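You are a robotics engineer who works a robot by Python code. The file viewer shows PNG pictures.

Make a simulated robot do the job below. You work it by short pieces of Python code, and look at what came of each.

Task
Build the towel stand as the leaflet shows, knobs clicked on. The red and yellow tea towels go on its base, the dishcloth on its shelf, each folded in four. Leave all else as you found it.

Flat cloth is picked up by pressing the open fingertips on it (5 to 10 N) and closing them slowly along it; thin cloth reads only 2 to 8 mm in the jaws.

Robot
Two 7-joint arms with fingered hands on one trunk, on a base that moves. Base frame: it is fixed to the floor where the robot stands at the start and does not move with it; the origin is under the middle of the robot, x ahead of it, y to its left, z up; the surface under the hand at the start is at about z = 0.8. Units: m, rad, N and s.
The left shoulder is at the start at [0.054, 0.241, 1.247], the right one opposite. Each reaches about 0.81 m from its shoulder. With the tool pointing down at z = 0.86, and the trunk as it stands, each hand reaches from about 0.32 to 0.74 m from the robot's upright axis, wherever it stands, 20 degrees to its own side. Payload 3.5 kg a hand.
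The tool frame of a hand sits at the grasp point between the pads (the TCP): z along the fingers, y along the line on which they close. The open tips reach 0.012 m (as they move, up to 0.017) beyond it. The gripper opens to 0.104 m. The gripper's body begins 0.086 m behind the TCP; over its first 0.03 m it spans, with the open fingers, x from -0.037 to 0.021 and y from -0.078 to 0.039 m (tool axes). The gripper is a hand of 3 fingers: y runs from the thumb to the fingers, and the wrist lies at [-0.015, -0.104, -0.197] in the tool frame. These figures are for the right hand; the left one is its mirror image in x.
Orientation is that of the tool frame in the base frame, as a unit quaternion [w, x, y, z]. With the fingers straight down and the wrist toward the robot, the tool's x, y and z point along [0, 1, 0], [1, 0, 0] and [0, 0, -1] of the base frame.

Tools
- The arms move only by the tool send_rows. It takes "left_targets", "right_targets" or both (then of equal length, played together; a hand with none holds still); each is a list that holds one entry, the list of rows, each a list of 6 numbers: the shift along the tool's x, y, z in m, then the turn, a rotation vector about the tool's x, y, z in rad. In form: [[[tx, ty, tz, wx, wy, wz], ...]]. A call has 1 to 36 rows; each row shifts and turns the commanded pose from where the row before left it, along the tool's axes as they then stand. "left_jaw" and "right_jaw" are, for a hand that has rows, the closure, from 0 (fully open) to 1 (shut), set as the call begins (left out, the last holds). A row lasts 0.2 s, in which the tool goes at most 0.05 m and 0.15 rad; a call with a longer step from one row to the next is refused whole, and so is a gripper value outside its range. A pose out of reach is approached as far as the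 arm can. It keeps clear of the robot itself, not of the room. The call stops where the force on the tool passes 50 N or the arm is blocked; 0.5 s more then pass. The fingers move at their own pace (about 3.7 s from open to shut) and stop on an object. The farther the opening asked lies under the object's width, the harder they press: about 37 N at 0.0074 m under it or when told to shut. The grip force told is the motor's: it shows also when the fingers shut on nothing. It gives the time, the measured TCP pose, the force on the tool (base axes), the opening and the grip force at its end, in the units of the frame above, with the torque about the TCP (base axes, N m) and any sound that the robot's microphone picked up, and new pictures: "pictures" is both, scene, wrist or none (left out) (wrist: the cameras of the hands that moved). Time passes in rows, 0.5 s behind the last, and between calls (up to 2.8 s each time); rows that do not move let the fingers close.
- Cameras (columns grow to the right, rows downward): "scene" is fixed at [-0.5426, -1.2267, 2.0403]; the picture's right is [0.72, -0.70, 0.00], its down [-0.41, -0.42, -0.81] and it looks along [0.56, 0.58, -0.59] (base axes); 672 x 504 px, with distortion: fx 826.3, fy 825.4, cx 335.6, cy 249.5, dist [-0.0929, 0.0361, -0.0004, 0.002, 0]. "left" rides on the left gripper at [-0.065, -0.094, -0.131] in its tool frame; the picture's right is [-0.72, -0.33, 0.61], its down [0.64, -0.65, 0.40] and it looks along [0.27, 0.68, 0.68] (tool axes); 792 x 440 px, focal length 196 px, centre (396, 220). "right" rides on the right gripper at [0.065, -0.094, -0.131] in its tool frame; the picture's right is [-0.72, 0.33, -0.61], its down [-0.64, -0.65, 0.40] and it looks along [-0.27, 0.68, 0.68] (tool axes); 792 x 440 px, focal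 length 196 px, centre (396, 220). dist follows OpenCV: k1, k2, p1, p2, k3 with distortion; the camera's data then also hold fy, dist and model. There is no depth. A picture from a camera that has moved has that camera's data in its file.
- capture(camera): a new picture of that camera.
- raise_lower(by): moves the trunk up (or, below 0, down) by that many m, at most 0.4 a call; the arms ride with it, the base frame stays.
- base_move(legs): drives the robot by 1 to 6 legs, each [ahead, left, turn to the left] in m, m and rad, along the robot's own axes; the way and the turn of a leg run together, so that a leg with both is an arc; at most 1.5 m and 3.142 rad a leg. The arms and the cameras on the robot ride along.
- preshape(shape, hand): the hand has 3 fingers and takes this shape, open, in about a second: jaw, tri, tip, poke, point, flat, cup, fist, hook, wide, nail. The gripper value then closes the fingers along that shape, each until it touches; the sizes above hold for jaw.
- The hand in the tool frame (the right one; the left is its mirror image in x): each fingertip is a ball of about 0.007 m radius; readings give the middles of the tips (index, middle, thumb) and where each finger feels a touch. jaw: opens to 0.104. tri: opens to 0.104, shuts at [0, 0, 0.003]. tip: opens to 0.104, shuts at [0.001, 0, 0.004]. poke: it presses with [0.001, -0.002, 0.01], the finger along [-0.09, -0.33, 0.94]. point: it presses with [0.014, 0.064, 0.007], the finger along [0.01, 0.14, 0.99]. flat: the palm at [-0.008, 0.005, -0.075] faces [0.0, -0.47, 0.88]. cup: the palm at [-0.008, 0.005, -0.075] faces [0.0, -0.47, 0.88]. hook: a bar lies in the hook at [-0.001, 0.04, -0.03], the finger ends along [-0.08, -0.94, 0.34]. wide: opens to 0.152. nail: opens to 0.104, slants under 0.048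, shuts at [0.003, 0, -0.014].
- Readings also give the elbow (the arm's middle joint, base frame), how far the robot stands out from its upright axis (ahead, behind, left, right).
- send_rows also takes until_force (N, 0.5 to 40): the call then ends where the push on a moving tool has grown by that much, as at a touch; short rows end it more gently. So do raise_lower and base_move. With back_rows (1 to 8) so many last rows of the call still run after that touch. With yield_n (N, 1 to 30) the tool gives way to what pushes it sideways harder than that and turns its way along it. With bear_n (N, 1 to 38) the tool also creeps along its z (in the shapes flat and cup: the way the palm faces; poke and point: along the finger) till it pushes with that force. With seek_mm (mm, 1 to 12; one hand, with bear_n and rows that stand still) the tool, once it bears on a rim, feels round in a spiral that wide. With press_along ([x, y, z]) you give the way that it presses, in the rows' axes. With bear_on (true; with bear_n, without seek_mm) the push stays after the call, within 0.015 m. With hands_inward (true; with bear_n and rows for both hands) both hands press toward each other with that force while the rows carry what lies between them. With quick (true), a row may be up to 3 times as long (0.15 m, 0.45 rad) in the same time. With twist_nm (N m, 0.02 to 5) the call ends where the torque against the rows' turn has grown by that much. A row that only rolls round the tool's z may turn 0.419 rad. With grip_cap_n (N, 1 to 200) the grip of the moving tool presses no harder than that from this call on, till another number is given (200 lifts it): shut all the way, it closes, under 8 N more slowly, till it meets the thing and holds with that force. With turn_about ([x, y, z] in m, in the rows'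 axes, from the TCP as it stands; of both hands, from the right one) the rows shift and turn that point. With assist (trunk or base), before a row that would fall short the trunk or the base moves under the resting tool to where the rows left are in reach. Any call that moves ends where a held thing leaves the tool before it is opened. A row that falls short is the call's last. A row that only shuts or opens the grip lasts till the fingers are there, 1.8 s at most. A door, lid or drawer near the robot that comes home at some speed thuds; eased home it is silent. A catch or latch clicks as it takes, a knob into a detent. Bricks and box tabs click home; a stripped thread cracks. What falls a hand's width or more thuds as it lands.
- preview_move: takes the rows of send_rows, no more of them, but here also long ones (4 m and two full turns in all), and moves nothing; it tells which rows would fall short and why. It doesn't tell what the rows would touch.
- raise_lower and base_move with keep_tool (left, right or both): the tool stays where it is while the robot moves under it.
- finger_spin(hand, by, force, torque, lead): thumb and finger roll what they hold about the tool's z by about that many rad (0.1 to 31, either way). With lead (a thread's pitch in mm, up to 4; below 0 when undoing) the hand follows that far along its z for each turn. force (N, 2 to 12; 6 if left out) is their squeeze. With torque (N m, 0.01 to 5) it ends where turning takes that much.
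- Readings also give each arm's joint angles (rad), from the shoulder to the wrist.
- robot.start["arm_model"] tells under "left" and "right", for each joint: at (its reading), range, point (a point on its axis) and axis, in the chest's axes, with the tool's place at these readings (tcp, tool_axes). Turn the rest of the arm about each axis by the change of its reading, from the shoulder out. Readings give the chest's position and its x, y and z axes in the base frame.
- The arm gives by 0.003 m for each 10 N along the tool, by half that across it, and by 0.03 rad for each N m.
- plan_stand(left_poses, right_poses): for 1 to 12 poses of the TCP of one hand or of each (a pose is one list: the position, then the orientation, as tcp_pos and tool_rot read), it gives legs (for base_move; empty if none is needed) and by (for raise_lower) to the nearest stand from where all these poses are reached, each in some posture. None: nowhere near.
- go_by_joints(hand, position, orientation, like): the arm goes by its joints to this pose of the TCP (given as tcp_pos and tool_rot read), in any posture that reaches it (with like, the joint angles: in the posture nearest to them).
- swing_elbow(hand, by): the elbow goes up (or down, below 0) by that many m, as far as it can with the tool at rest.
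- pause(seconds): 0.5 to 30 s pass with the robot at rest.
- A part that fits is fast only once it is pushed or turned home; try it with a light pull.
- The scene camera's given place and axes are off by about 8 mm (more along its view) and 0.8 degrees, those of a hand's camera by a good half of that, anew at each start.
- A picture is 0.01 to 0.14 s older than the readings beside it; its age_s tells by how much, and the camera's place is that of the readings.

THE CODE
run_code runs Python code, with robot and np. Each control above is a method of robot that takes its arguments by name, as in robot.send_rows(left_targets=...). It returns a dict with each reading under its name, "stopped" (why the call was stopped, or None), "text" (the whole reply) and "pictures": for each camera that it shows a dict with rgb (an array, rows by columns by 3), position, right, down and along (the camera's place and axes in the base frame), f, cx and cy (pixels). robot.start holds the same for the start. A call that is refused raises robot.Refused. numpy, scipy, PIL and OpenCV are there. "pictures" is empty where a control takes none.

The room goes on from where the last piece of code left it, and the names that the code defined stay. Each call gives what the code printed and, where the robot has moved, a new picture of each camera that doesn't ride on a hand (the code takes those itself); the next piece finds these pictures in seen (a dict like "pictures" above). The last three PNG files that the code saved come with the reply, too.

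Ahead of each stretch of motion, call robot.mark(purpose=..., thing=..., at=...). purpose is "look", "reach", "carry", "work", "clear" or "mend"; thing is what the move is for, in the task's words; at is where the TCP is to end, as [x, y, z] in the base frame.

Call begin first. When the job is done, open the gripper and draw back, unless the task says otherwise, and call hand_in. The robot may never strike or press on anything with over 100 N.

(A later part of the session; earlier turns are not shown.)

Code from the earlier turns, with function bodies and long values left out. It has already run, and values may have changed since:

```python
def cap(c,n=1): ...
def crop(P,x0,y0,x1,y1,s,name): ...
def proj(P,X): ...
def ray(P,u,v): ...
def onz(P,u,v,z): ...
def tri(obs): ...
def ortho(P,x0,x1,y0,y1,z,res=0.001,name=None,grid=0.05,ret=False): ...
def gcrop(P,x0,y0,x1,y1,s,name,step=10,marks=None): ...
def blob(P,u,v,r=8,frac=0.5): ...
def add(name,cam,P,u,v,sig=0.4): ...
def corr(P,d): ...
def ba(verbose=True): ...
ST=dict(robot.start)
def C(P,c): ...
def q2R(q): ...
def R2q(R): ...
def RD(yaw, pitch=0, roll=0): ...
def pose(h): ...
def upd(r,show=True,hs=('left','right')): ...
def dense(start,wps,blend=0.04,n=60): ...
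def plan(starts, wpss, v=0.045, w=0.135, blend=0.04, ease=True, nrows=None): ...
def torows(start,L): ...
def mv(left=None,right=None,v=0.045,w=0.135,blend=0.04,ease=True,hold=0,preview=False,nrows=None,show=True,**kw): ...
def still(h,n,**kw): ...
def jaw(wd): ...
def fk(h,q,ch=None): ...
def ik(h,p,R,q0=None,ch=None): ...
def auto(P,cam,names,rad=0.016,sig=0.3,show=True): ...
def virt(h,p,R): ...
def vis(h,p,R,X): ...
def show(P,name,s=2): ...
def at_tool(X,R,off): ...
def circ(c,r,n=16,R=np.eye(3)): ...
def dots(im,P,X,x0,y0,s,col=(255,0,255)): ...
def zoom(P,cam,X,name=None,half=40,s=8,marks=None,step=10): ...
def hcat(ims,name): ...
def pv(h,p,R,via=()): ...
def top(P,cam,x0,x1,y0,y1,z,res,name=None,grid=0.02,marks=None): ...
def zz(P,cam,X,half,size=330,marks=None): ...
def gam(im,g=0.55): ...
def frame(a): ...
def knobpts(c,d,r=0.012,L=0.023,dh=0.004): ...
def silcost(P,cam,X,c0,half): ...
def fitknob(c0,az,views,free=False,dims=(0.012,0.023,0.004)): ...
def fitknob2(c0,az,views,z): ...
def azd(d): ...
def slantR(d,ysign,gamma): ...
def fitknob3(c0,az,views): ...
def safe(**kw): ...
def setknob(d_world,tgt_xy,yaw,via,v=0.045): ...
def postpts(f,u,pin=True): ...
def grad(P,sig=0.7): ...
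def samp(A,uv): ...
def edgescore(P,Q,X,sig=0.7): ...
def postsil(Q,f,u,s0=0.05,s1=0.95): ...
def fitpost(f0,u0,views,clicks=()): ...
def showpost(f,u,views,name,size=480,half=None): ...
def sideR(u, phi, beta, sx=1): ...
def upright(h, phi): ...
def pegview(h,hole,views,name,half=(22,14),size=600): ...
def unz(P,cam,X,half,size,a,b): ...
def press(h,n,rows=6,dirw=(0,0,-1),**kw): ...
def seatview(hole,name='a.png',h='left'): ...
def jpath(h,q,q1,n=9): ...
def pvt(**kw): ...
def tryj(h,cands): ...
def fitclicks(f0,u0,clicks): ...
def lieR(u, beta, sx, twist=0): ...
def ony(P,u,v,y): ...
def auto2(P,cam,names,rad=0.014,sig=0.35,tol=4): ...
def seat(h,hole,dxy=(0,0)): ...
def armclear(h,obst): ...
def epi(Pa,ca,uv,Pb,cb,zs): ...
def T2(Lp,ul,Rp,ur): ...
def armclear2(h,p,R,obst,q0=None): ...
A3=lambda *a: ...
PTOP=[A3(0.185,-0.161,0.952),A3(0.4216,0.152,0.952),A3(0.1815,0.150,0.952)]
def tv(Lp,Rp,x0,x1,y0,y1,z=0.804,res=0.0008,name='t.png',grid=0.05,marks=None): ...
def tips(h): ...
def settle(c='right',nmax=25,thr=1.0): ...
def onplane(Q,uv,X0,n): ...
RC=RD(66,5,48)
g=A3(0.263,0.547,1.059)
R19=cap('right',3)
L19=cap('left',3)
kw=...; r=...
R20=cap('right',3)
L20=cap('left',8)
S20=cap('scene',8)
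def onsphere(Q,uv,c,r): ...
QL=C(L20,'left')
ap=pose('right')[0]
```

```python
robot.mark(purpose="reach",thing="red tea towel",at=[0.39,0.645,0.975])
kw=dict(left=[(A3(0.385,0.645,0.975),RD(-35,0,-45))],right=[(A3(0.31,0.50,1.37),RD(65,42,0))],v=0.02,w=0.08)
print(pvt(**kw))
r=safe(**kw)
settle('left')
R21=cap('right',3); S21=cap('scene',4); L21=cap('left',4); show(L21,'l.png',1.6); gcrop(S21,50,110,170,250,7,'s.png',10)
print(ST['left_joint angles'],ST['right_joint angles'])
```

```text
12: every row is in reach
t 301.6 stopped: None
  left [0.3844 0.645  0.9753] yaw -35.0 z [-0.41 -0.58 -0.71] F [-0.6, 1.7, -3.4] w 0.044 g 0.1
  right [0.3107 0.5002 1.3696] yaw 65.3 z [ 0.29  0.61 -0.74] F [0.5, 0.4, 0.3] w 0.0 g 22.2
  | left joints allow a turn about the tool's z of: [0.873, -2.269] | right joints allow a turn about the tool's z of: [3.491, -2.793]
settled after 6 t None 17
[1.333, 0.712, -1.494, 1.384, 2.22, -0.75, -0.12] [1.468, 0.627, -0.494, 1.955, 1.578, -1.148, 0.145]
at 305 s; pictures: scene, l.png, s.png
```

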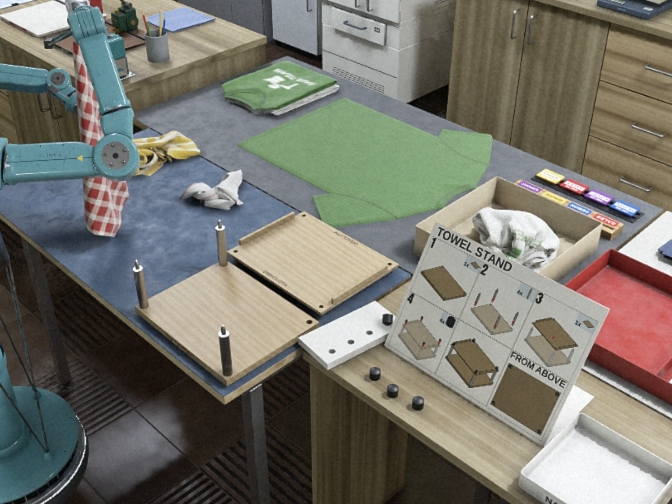

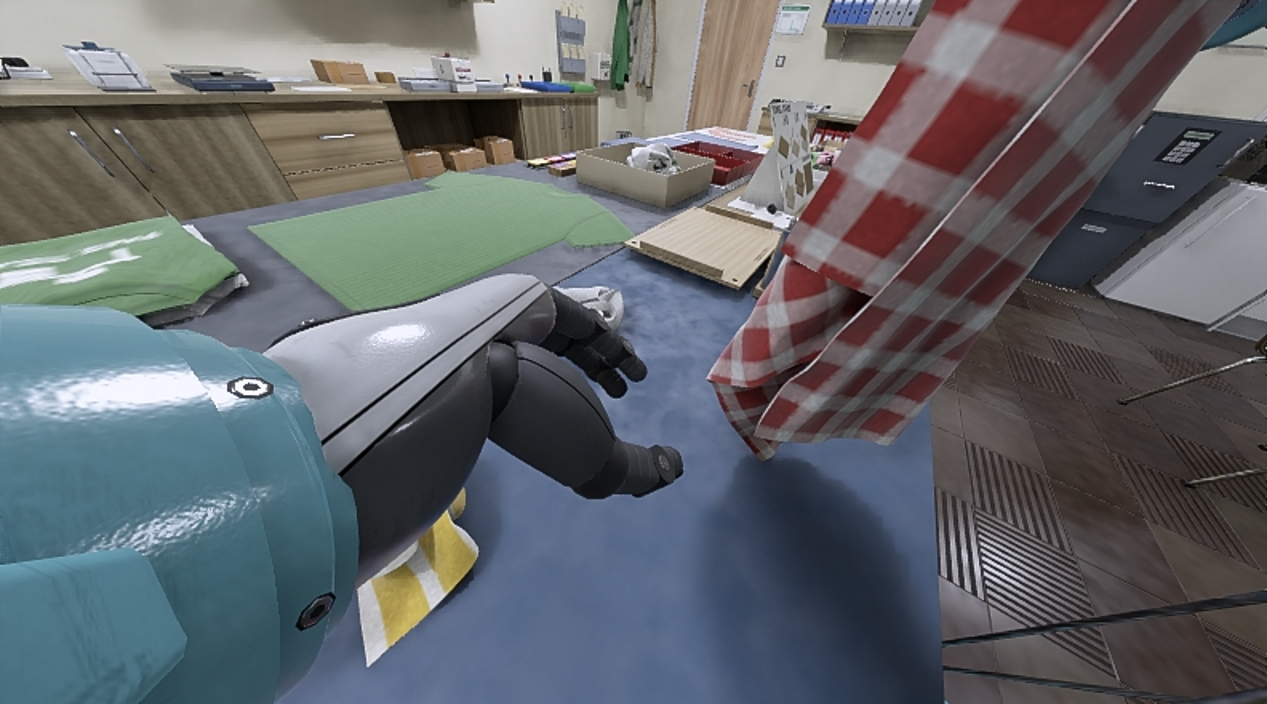

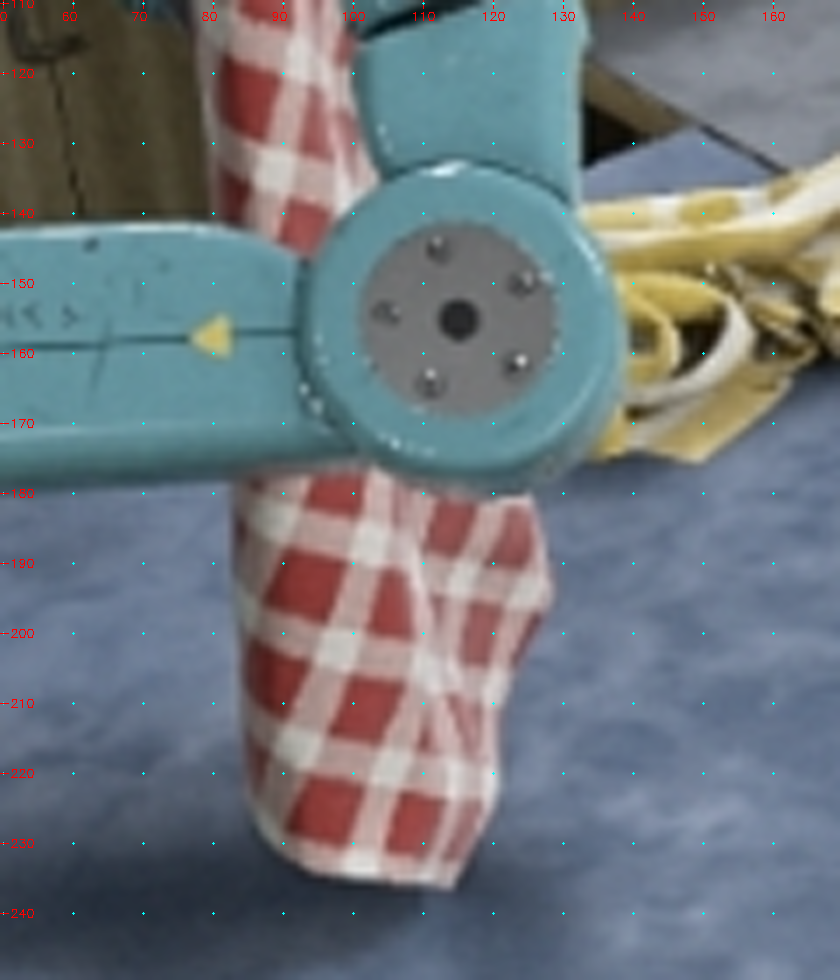

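```python
L21=cap('left',8); gcrop(L21,430,130,630,300,6,'l.png',10)
QL=C(L21,'left'); ap=pose('right')[0]; print(QL['position'],ap)
for rr in (0.45,0.46,0.47): print(rr,onsphere(QL,(472,272),ap,rr)[1])
```

```text
[0.33564545 0.73688599 1.1155977 ] [0.3107 0.5002 1.3696]
0.45 [0.325 0.577 0.926]
0.46 [0.325 0.567 0.915]
0.47 [0.324 0.557 0.903]
at 305 s; pictures: l.png
```

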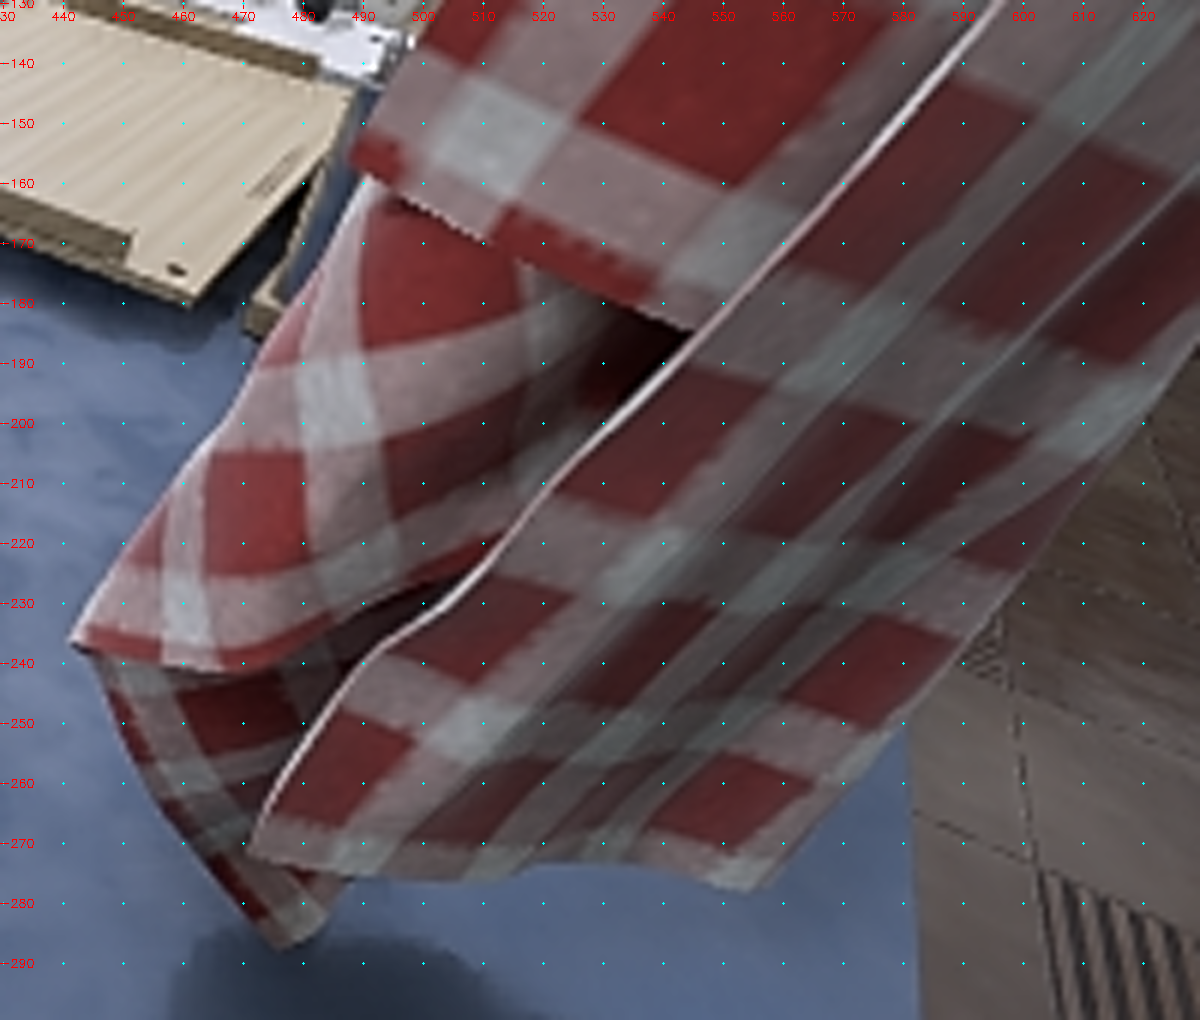

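```python
for uv,rr in [((490,272),0.461),((513,274),0.463),((532,272),0.468),((552,275),0.477),((503,229),0.41),((527,203),0.37)]: print(uv,onsphere(QL,uv,ap,rr)[1])
RC=RD(-48,0,-48); g=A3(0.313,0.556,0.930)
robot.mark(purpose="reach",thing="red tea towel",at=g.tolist())
r=safe(left=[(g-0.05*RC[:,2],RC)],v=0.03,left_jaw=jaw(0.04),grip_cap_n=22)
L22=cap('left',4); gcrop(L22,350,160,570,340,5,'l.png',10)
print(epi(L21,'left',(472,272),L22,'left',[0.90,0.91,0.92,0.93]))
```

```text
(490, 272) [0.306 0.55  0.911]
(513, 274) [0.281 0.531 0.909]
(532, 272) [0.26  0.507 0.904]
(552, 275) [0.235 0.488 0.899]
(503, 229) [0.318 0.524 0.96 ]
(527, 203) [0.312 0.52  1.   ]
t 306.0 stopped: None
  left [0.3412 0.5816 0.963 ] yaw -47.8 z [-0.55 -0.5  -0.67] F [-0.6, 1.8, -4.4] w 0.0407 g 0.1
  | left joints allow a turn about the tool's z of: [0.873, -2.443]
[(0.9, [0.324, 0.555], [414.6, 279.8]), (0.91, [0.325, 0.563], [413.4, 280.8]), (0.92, [0.325, 0.571], [412.1, 282.0]), (0.93, [0.326, 0.58], [410.5, 283.3])]
at 306 s; pictures: scene, l.png
```

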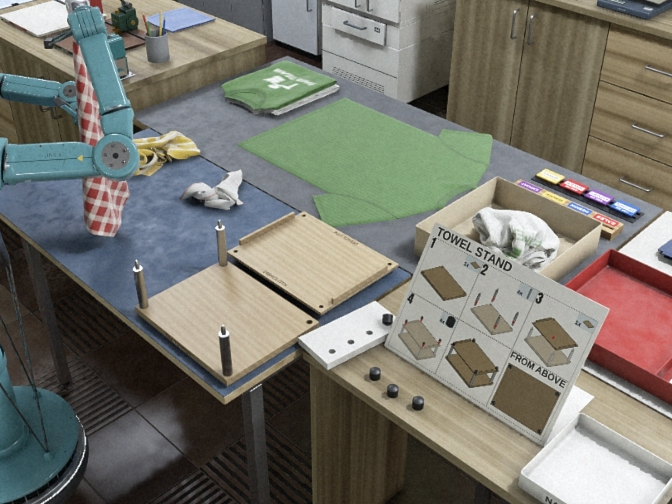

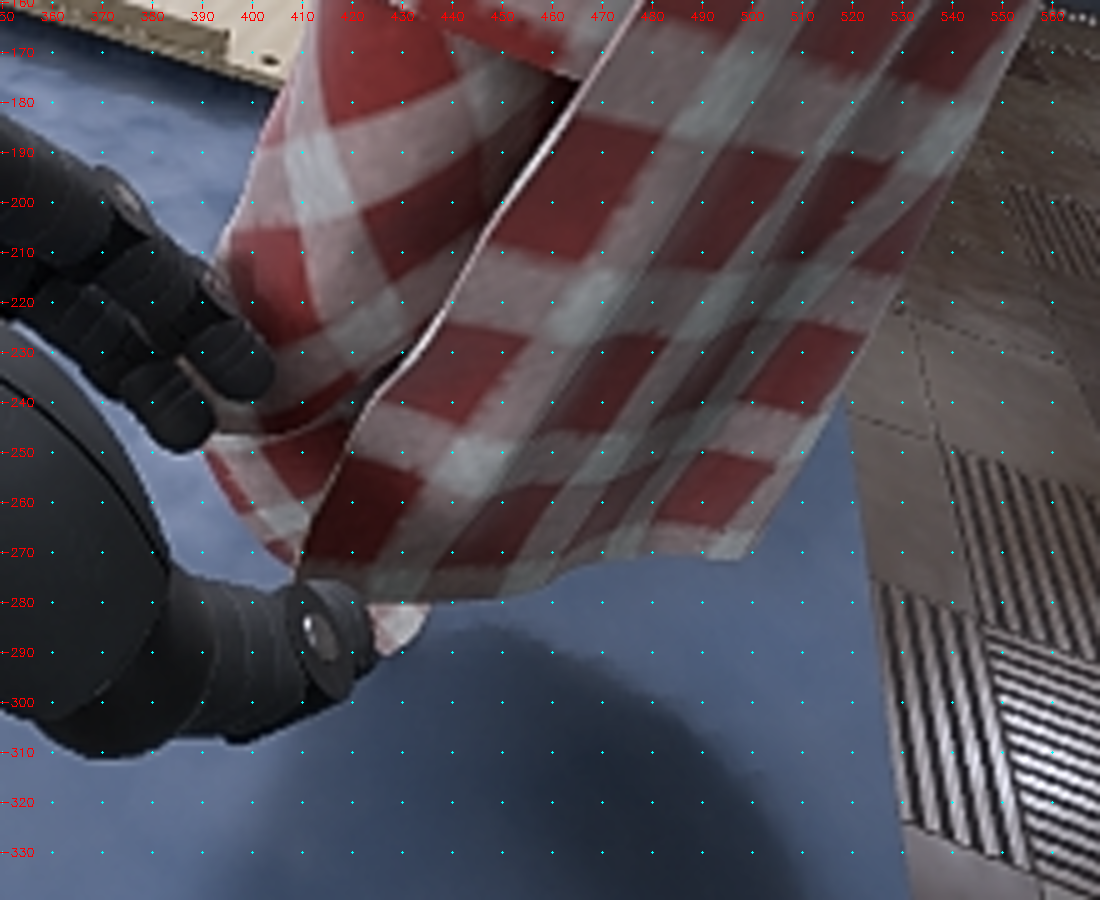

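```python
L22=cap('left',3); Q2=C(L22,'left'); gcrop(L22,350,160,570,340,4,'a.png',10)
for uv,rr in [((408,278),0.461),((428,276),0.461),((445,252),0.42)]: print(uv,onsphere(Q2,uv,ap,rr)[1])
g=A3(0.314,0.553,0.929)
r=safe(left=[(g,RC)],v=0.025,left_jaw=jaw(0.034))
r=still('left',1,left_jaw=1.0)
print(ST['left_fingertips'])
L23=cap('left',3); gcrop(L23,330,160,550,340,5,'l.png',10)
```

```text
(408, 278) [0.331 0.565 0.914]
(428, 276) [0.312 0.55  0.911]
(445, 252) [0.305 0.545 0.952]
t 307.3 stopped: None
  left [0.3132 0.5528 0.9287] yaw -48.3 z [-0.55 -0.49 -0.67] F [0.1, 1.4, -4.2] w 0.033 g 0.0
  | left joints allow a turn about the tool's z of: [0.873, -2.443]
t 309.4 stopped: None
  left [0.3137 0.5531 0.9289] yaw -48.3 z [-0.55 -0.49 -0.67] F [-0.3, 1.2, -4.1] w 0.0 g 21.8
  | left_mean force: [-0.22, 1.23, -4.09] | right_mean force: [1.04, 1.0, 0.05] | left joints allow a turn about the tool's z of: [0.873, -2.443]
[[-0.0069, 0.0038, 0.0049], [0.0092, -0.0008, 0.003], [-0.0009, -0.0089, 0.0046]]
at 310 s; pictures: scene, a.png, l.png
```

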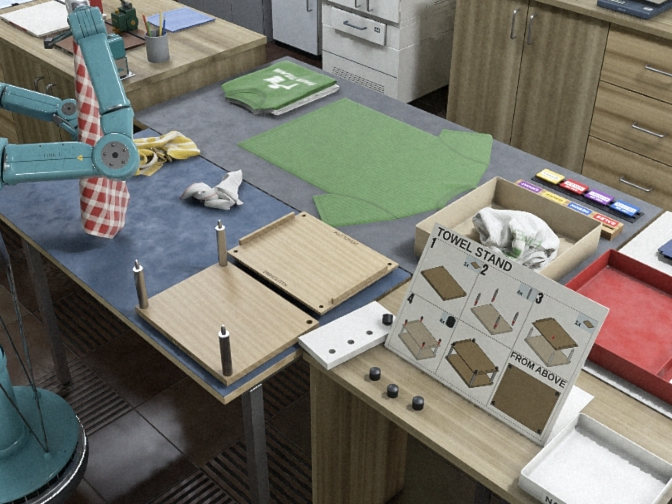

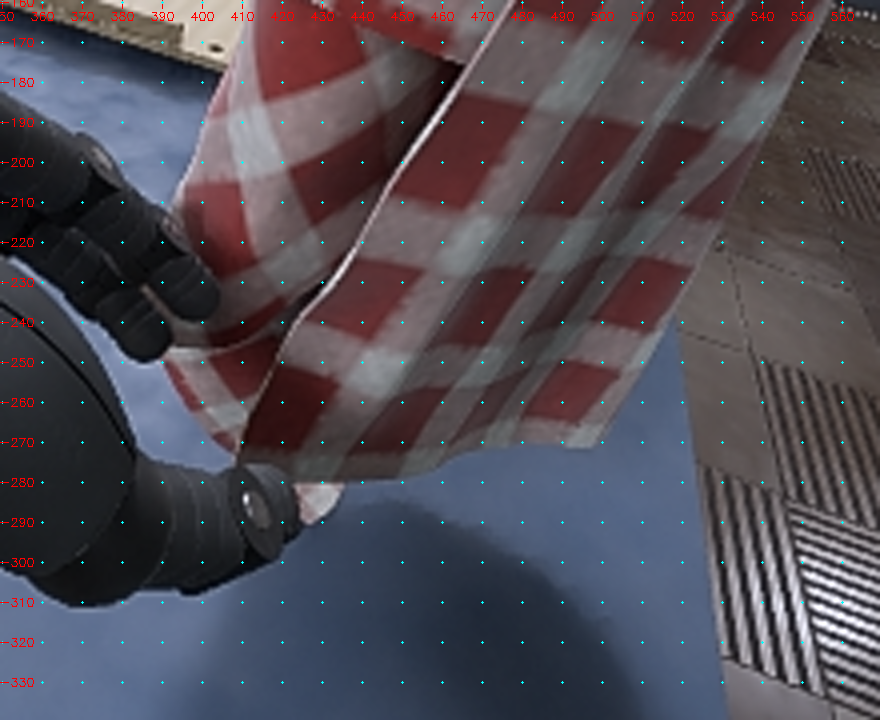

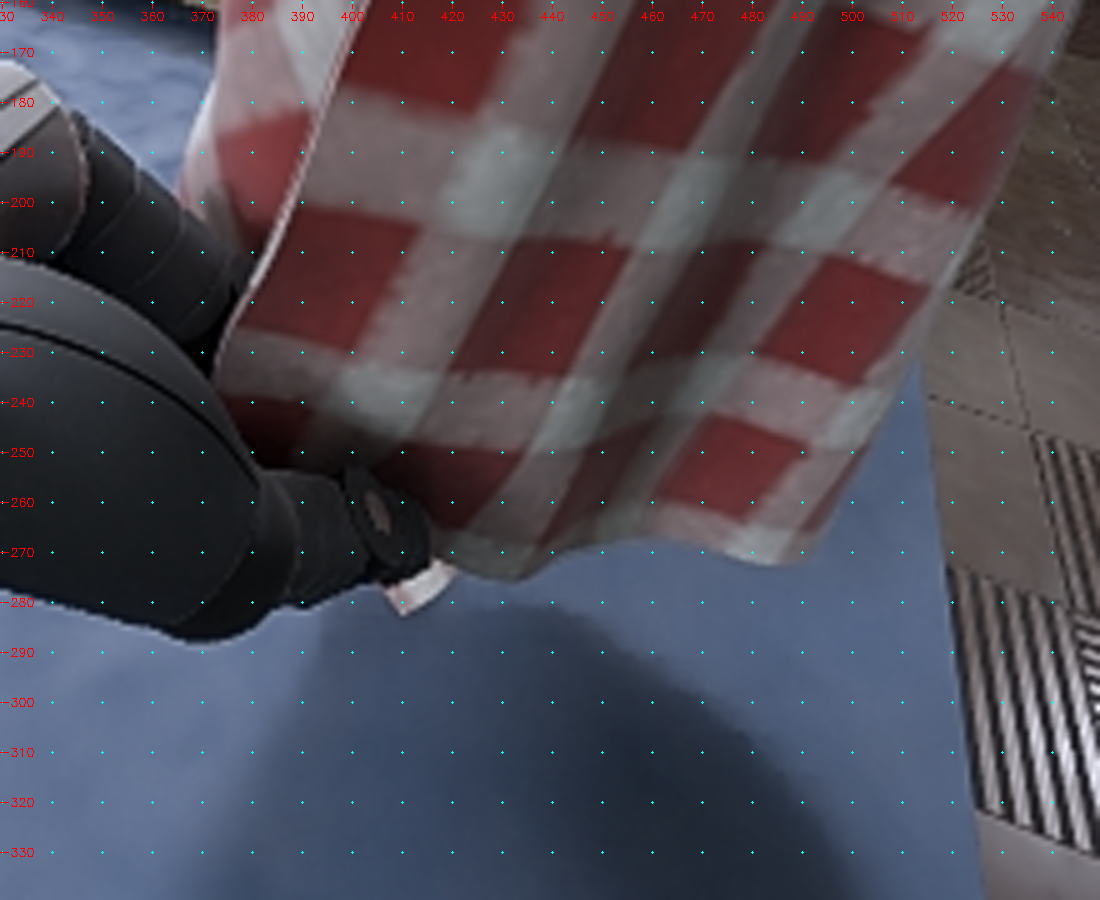

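```python
robot.mark(purpose="work",thing="red tea towel",at=[0.40,0.783,1.17])
yr,yl=0.337,0.783
kw=dict(left=[(A3(0.36,0.70,1.05),RD(-28,15,-22)),(A3(0.40,yl,1.175),RD(-8,28,0))],right=[(A3(0.36,0.41,1.30),RD(35,35,0)),(A3(0.40,yr,1.175),RD(8,28,0))],v=0.035)
print(pvt(**kw))
r=safe(**kw)
if not r['stopped']: r=upd(robot.base_move(legs=[[-0.16,0.0,0.0]]))
print(ST['robot x, y, heading'],ST['left_fingertips'],ST['right_fingertips'])
settle('left')
R24=cap('right',2); S24=cap('scene',3); L24=cap('left',2); show(R24,'r.png',1.6); show(L24,'l.png',1.6); gcrop(S24,0,40,240,320,4,'s.png',20)
print(ST['left_joint angles'],ST['right_joint angles'])
```

```text
12: every row is in reach
t 313.3 stopped: None
  left [0.4004 0.7836 1.1752] yaw -7.6 z [ 0.46 -0.06 -0.88] F [-0.3, 0.2, -1.4] w 0.0 g 22.3
  right [0.3998 0.3374 1.1745] yaw 8.3 z [ 0.46  0.07 -0.88] F [-1.0, 0.1, 0.9] w 0.0 g 21.9
  | left joints allow a turn about the tool's z of: [3.84, -1.92] | right joints allow a turn about the tool's z of: [1.92, -3.84]
t 315.2 stopped: None
  left [0.2405 0.7823 1.175 ] yaw -7.7 z [ 0.46 -0.06 -0.88] F [0.2, -1.0, -0.4] w 0.0 g 22.3
  right [0.239  0.3354 1.1752] yaw 8.2 z [ 0.47  0.06 -0.88] F [-0.5, -0.7, 0.4] w 0.0 g 22.1
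[-0.2906, 0.5625, 0.0] [[-0.0069, 0.0038, 0.0049], [0.0105, -0.0015, 0.0035], [-0.0009, -0.0089, 0.0046]] [[0.0067, 0.0027, 0.0042], [-0.0123, -0.0017, 0.0035], [-0.0019, -0.0043, 0.0026]]
settled after 8 t None 0
[1.93, 1.124, -1.639, 2.248, 0.731, -1.079, 1.241] [1.148, 0.969, -0.71, 2.255, 0.686, -1.361, 0.873]
at 318 s; pictures: scene, r.png, l.png, s.png
```

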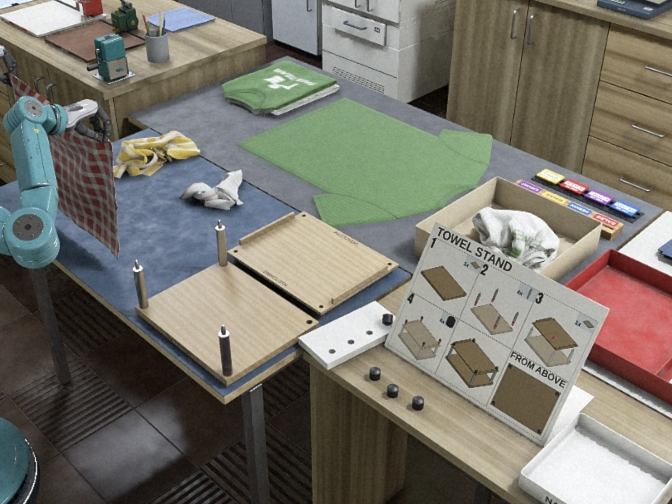

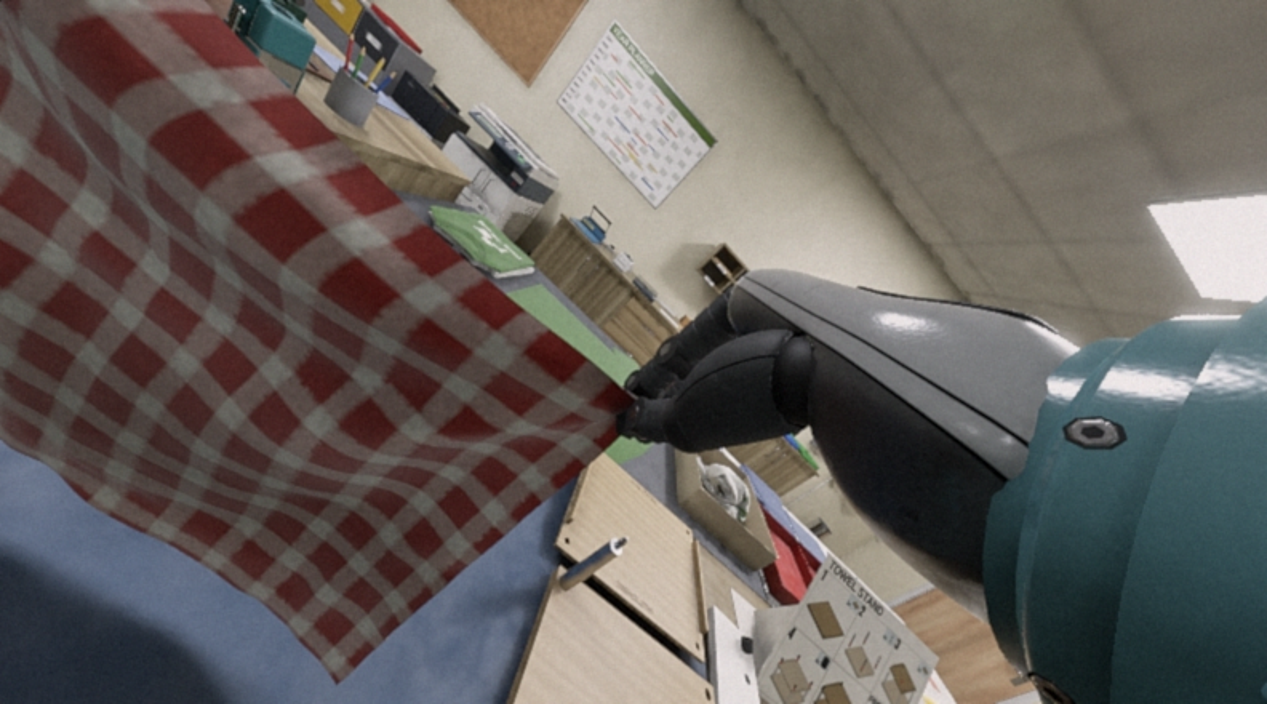

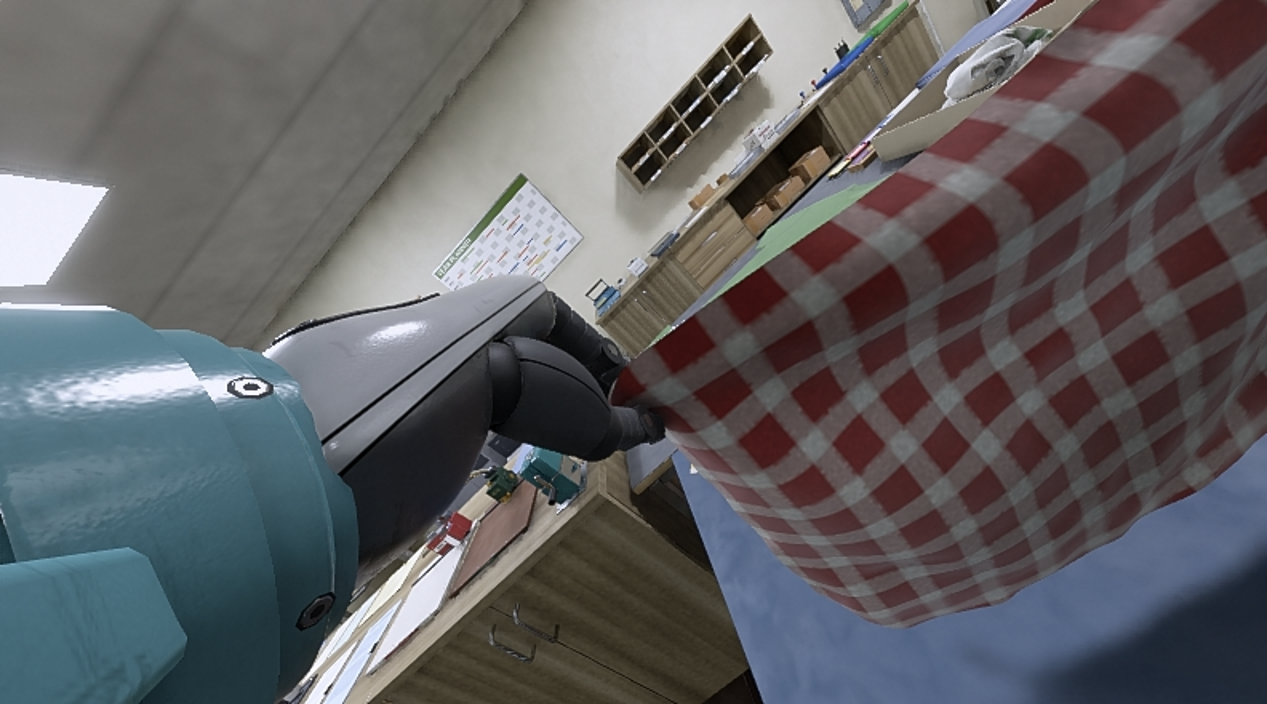

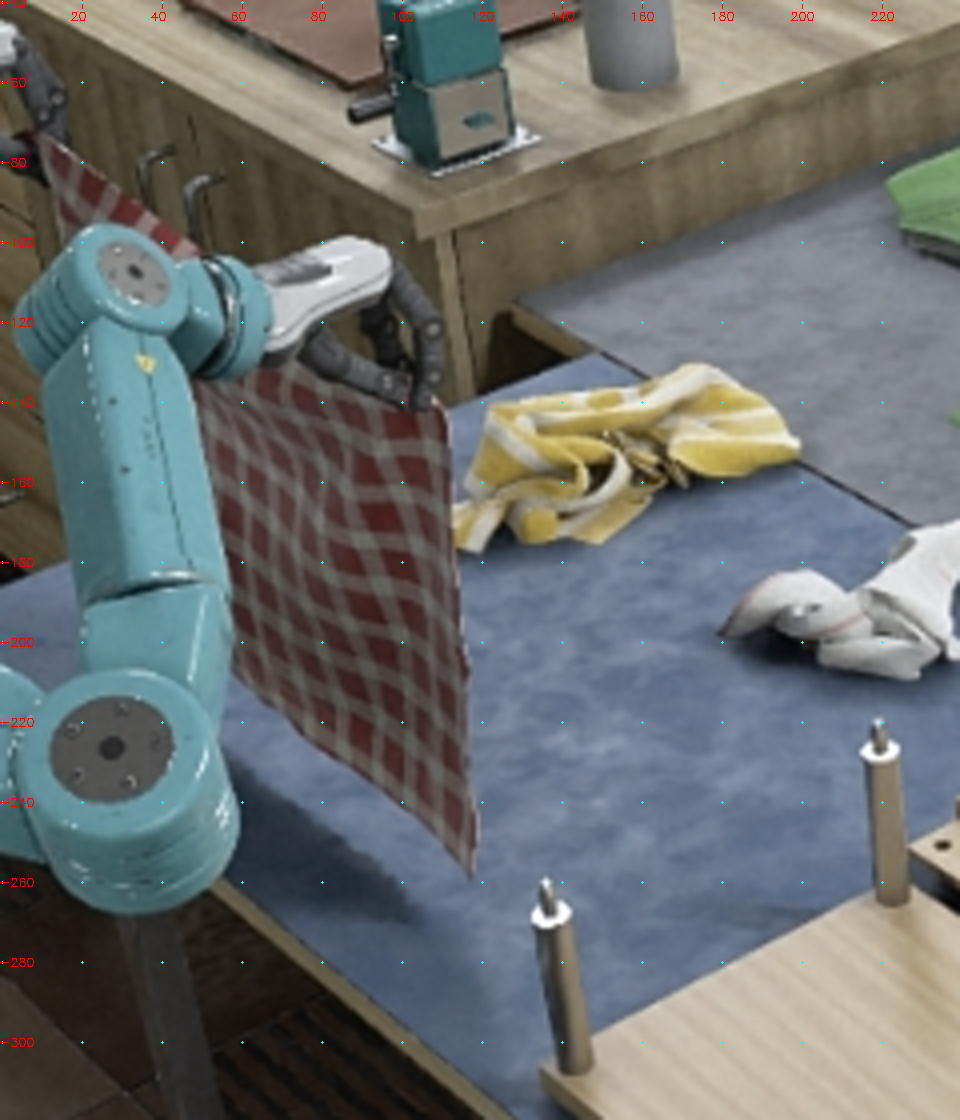

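```python
robot.mark(purpose="work",thing="red tea towel",at=[0.225,0.783,1.145])
kw=dict(left=[(A3(0.225,yl,1.148),RD(-5,12,32))],right=[(A3(0.225,yr,1.148),RD(5,12,-15))],v=0.02,w=0.1)
print(pvt(**kw))
r=safe(**kw)
settle('left')
R24=cap('right',2); S24=cap('scene',3); L24=cap('left',2); show(R24,'r.png',1.6); show(L24,'l.png',1.6); gcrop(S24,0,40,240,320,4,'s.png',20)
print(ST['left_joint angles'],ST['right_joint angles'],ST['right_elbow'])
```

```text
8: every row is in reach
t 320.1 stopped: None
  left [0.2246 0.7829 1.1474] yaw -5.1 z [ 0.22  0.51 -0.83] F [2.1, -0.4, 0.3] w 0.0 g 22.0
  right [0.2253 0.3366 1.1481] yaw 5.0 z [ 0.22 -0.24 -0.94] F [-1.7, -0.6, 0.0] w 0.0 g 22.5
  | left joints allow a turn about the tool's z of: [3.84, -2.094] | right joints allow a turn about the tool's z of: [2.269, -3.665]
settled after 2 t None 0
[2.033, 0.693, -1.777, 2.117, 0.855, -1.712, 1.141] [1.354, 0.75, -0.906, 2.145, 0.681, -1.834, 0.806] [-0.006, 0.131, 1.183]
at 321 s; pictures: scene, r.png, l.png, s.png
```

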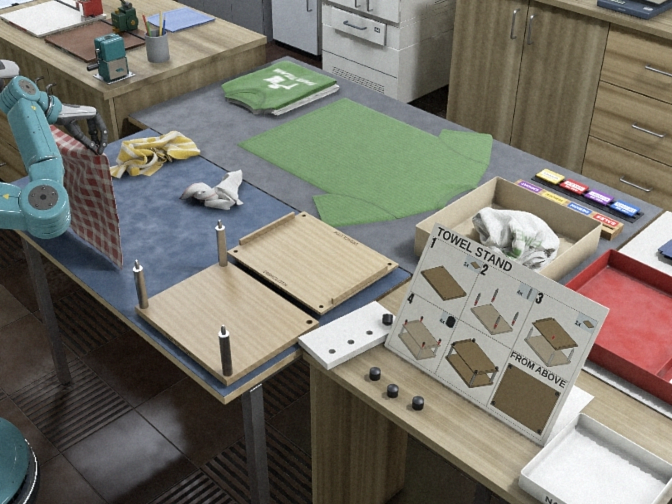

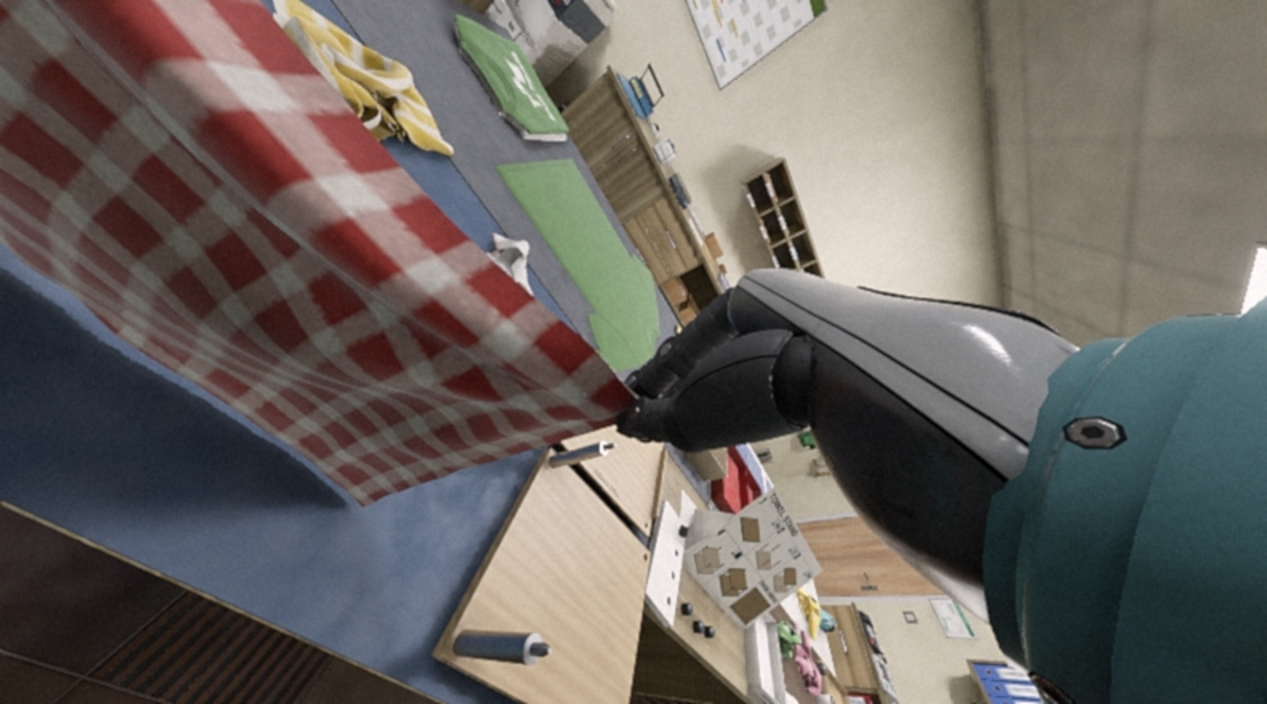

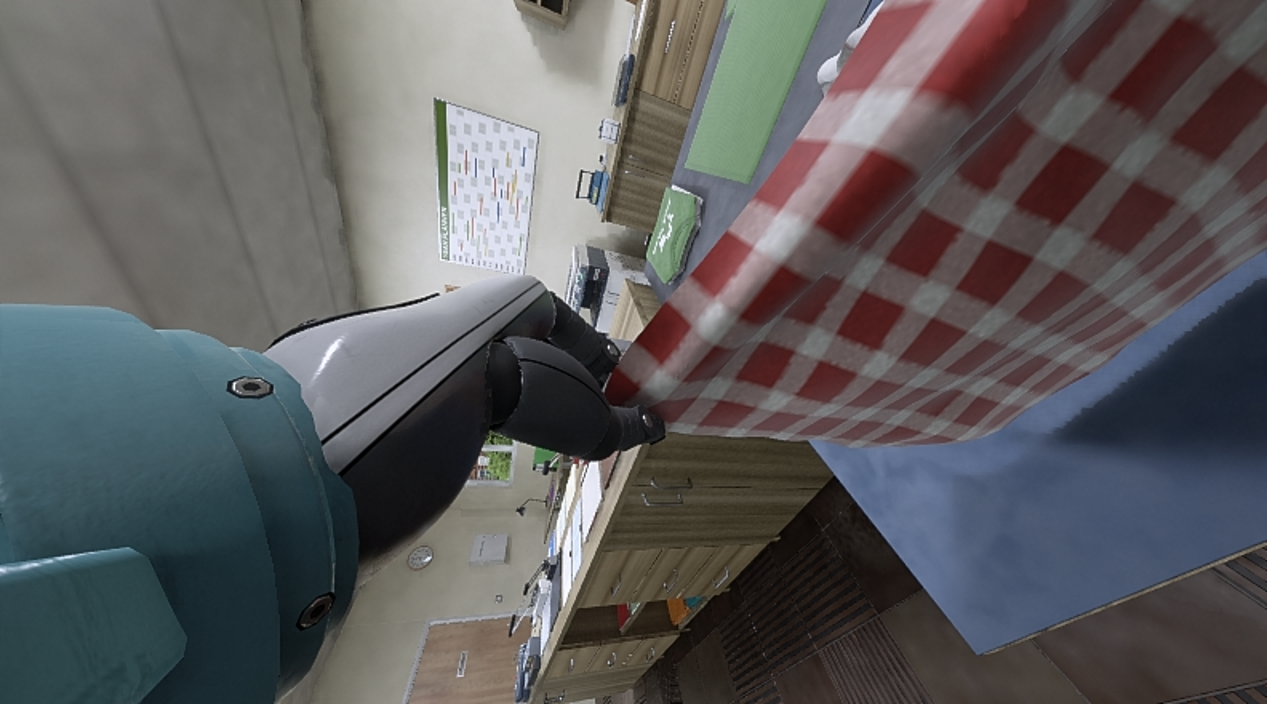

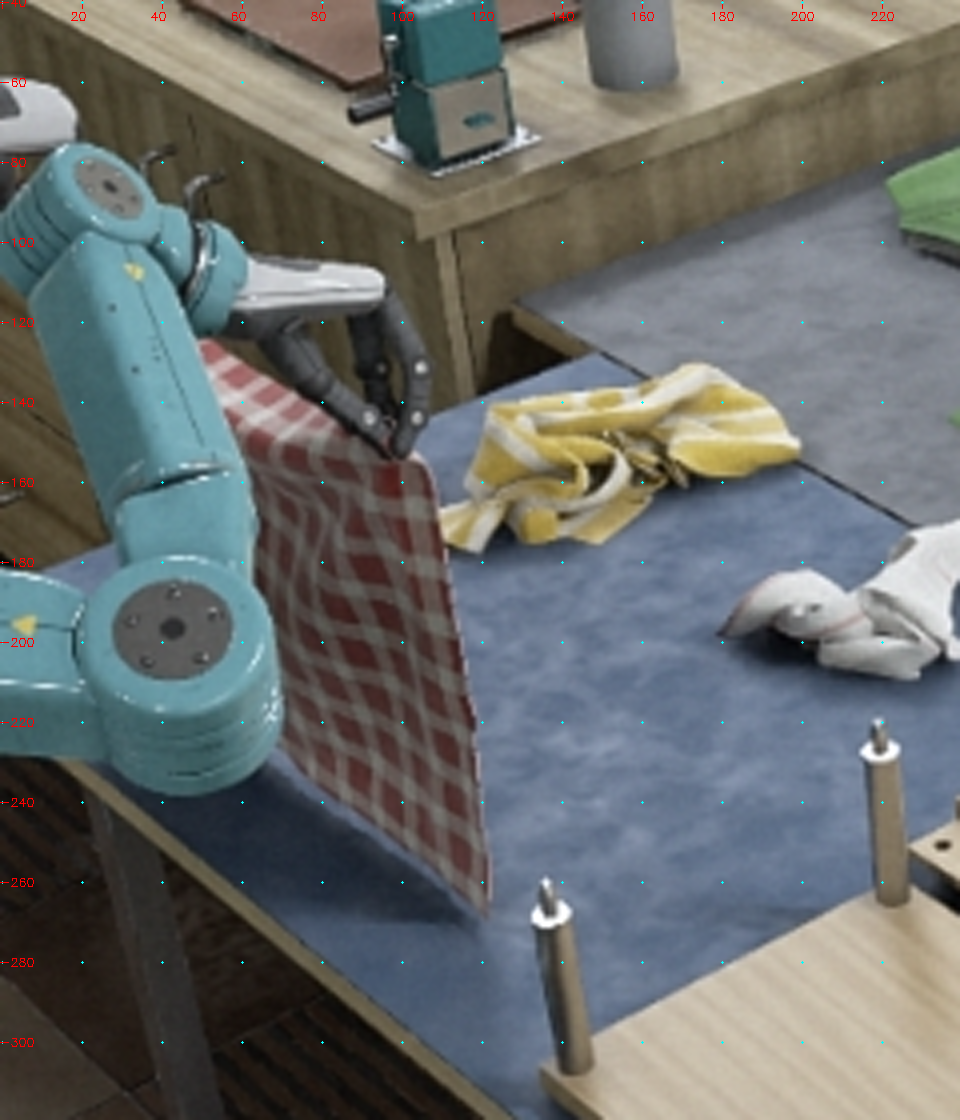

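```python
yr,yl=0.334,0.785
robot.mark(purpose="work",thing="red tea towel",at=[0.19,yl,0.93])
kw=dict(left=[(A3(0.425,yl,1.165),RD(-5,14,25)),(A3(0.385,yl,1.12),RD(-5,12,25)),(A3(0.19,yl,0.93),RD(-5,0,22))],right=[(A3(0.425,yr,1.165),RD(5,14,-15)),(A3(0.385,yr,1.12),RD(5,12,-15)),(A3(0.19,yr,0.93),RD(5,0,-15))],v=0.03,blend=0.03)
print(pvt(**kw)); print(armclear2('right',*kw['right'][-1],PTOP))
r=safe(**kw)
R25=cap('right',4); S25=cap('scene',4); L25=cap('left',4); tv(L25,R25,0.10,0.52,0.24,0.90,res=0.0007); top(S25,'scene',0.10,0.52,0.24,0.90,0.804,0.0007,'s.png',0.05); show(L25,'l.png',1.6)
print(armclear('right',PTOP))
```

```text
20: every row is in reach
(array([ 0.96,  0.81, -1.14,  2.09,  0.43, -1.55,  0.93]), np.float64(0.0), [np.float64(0.343), np.float64(0.347), np.float64(0.204)])
t 325.9 stopped: None
  left [0.1912 0.7853 0.9301] yaw -5.0 z [ 0.03  0.38 -0.93] F [2.0, -0.7, 0.0] w 0.0 g 21.7
  right [0.1907 0.3344 0.9299] yaw 4.8 z [ 0.02 -0.25 -0.97] F [0.0, 0.2, 1.0] w 0.0 g 22.5
  | left joints allow a turn about the tool's z of: [3.84, -1.92] | right joints allow a turn about the tool's z of: [0.698, -3.84]
[[0.344, 0.354, 0.494, 0.575], [0.447, 0.387, 0.347, 0.415], [0.227, 0.204, 0.209, 0.278]]
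at 326 s; pictures: scene, t.png, s.png, l.png
```

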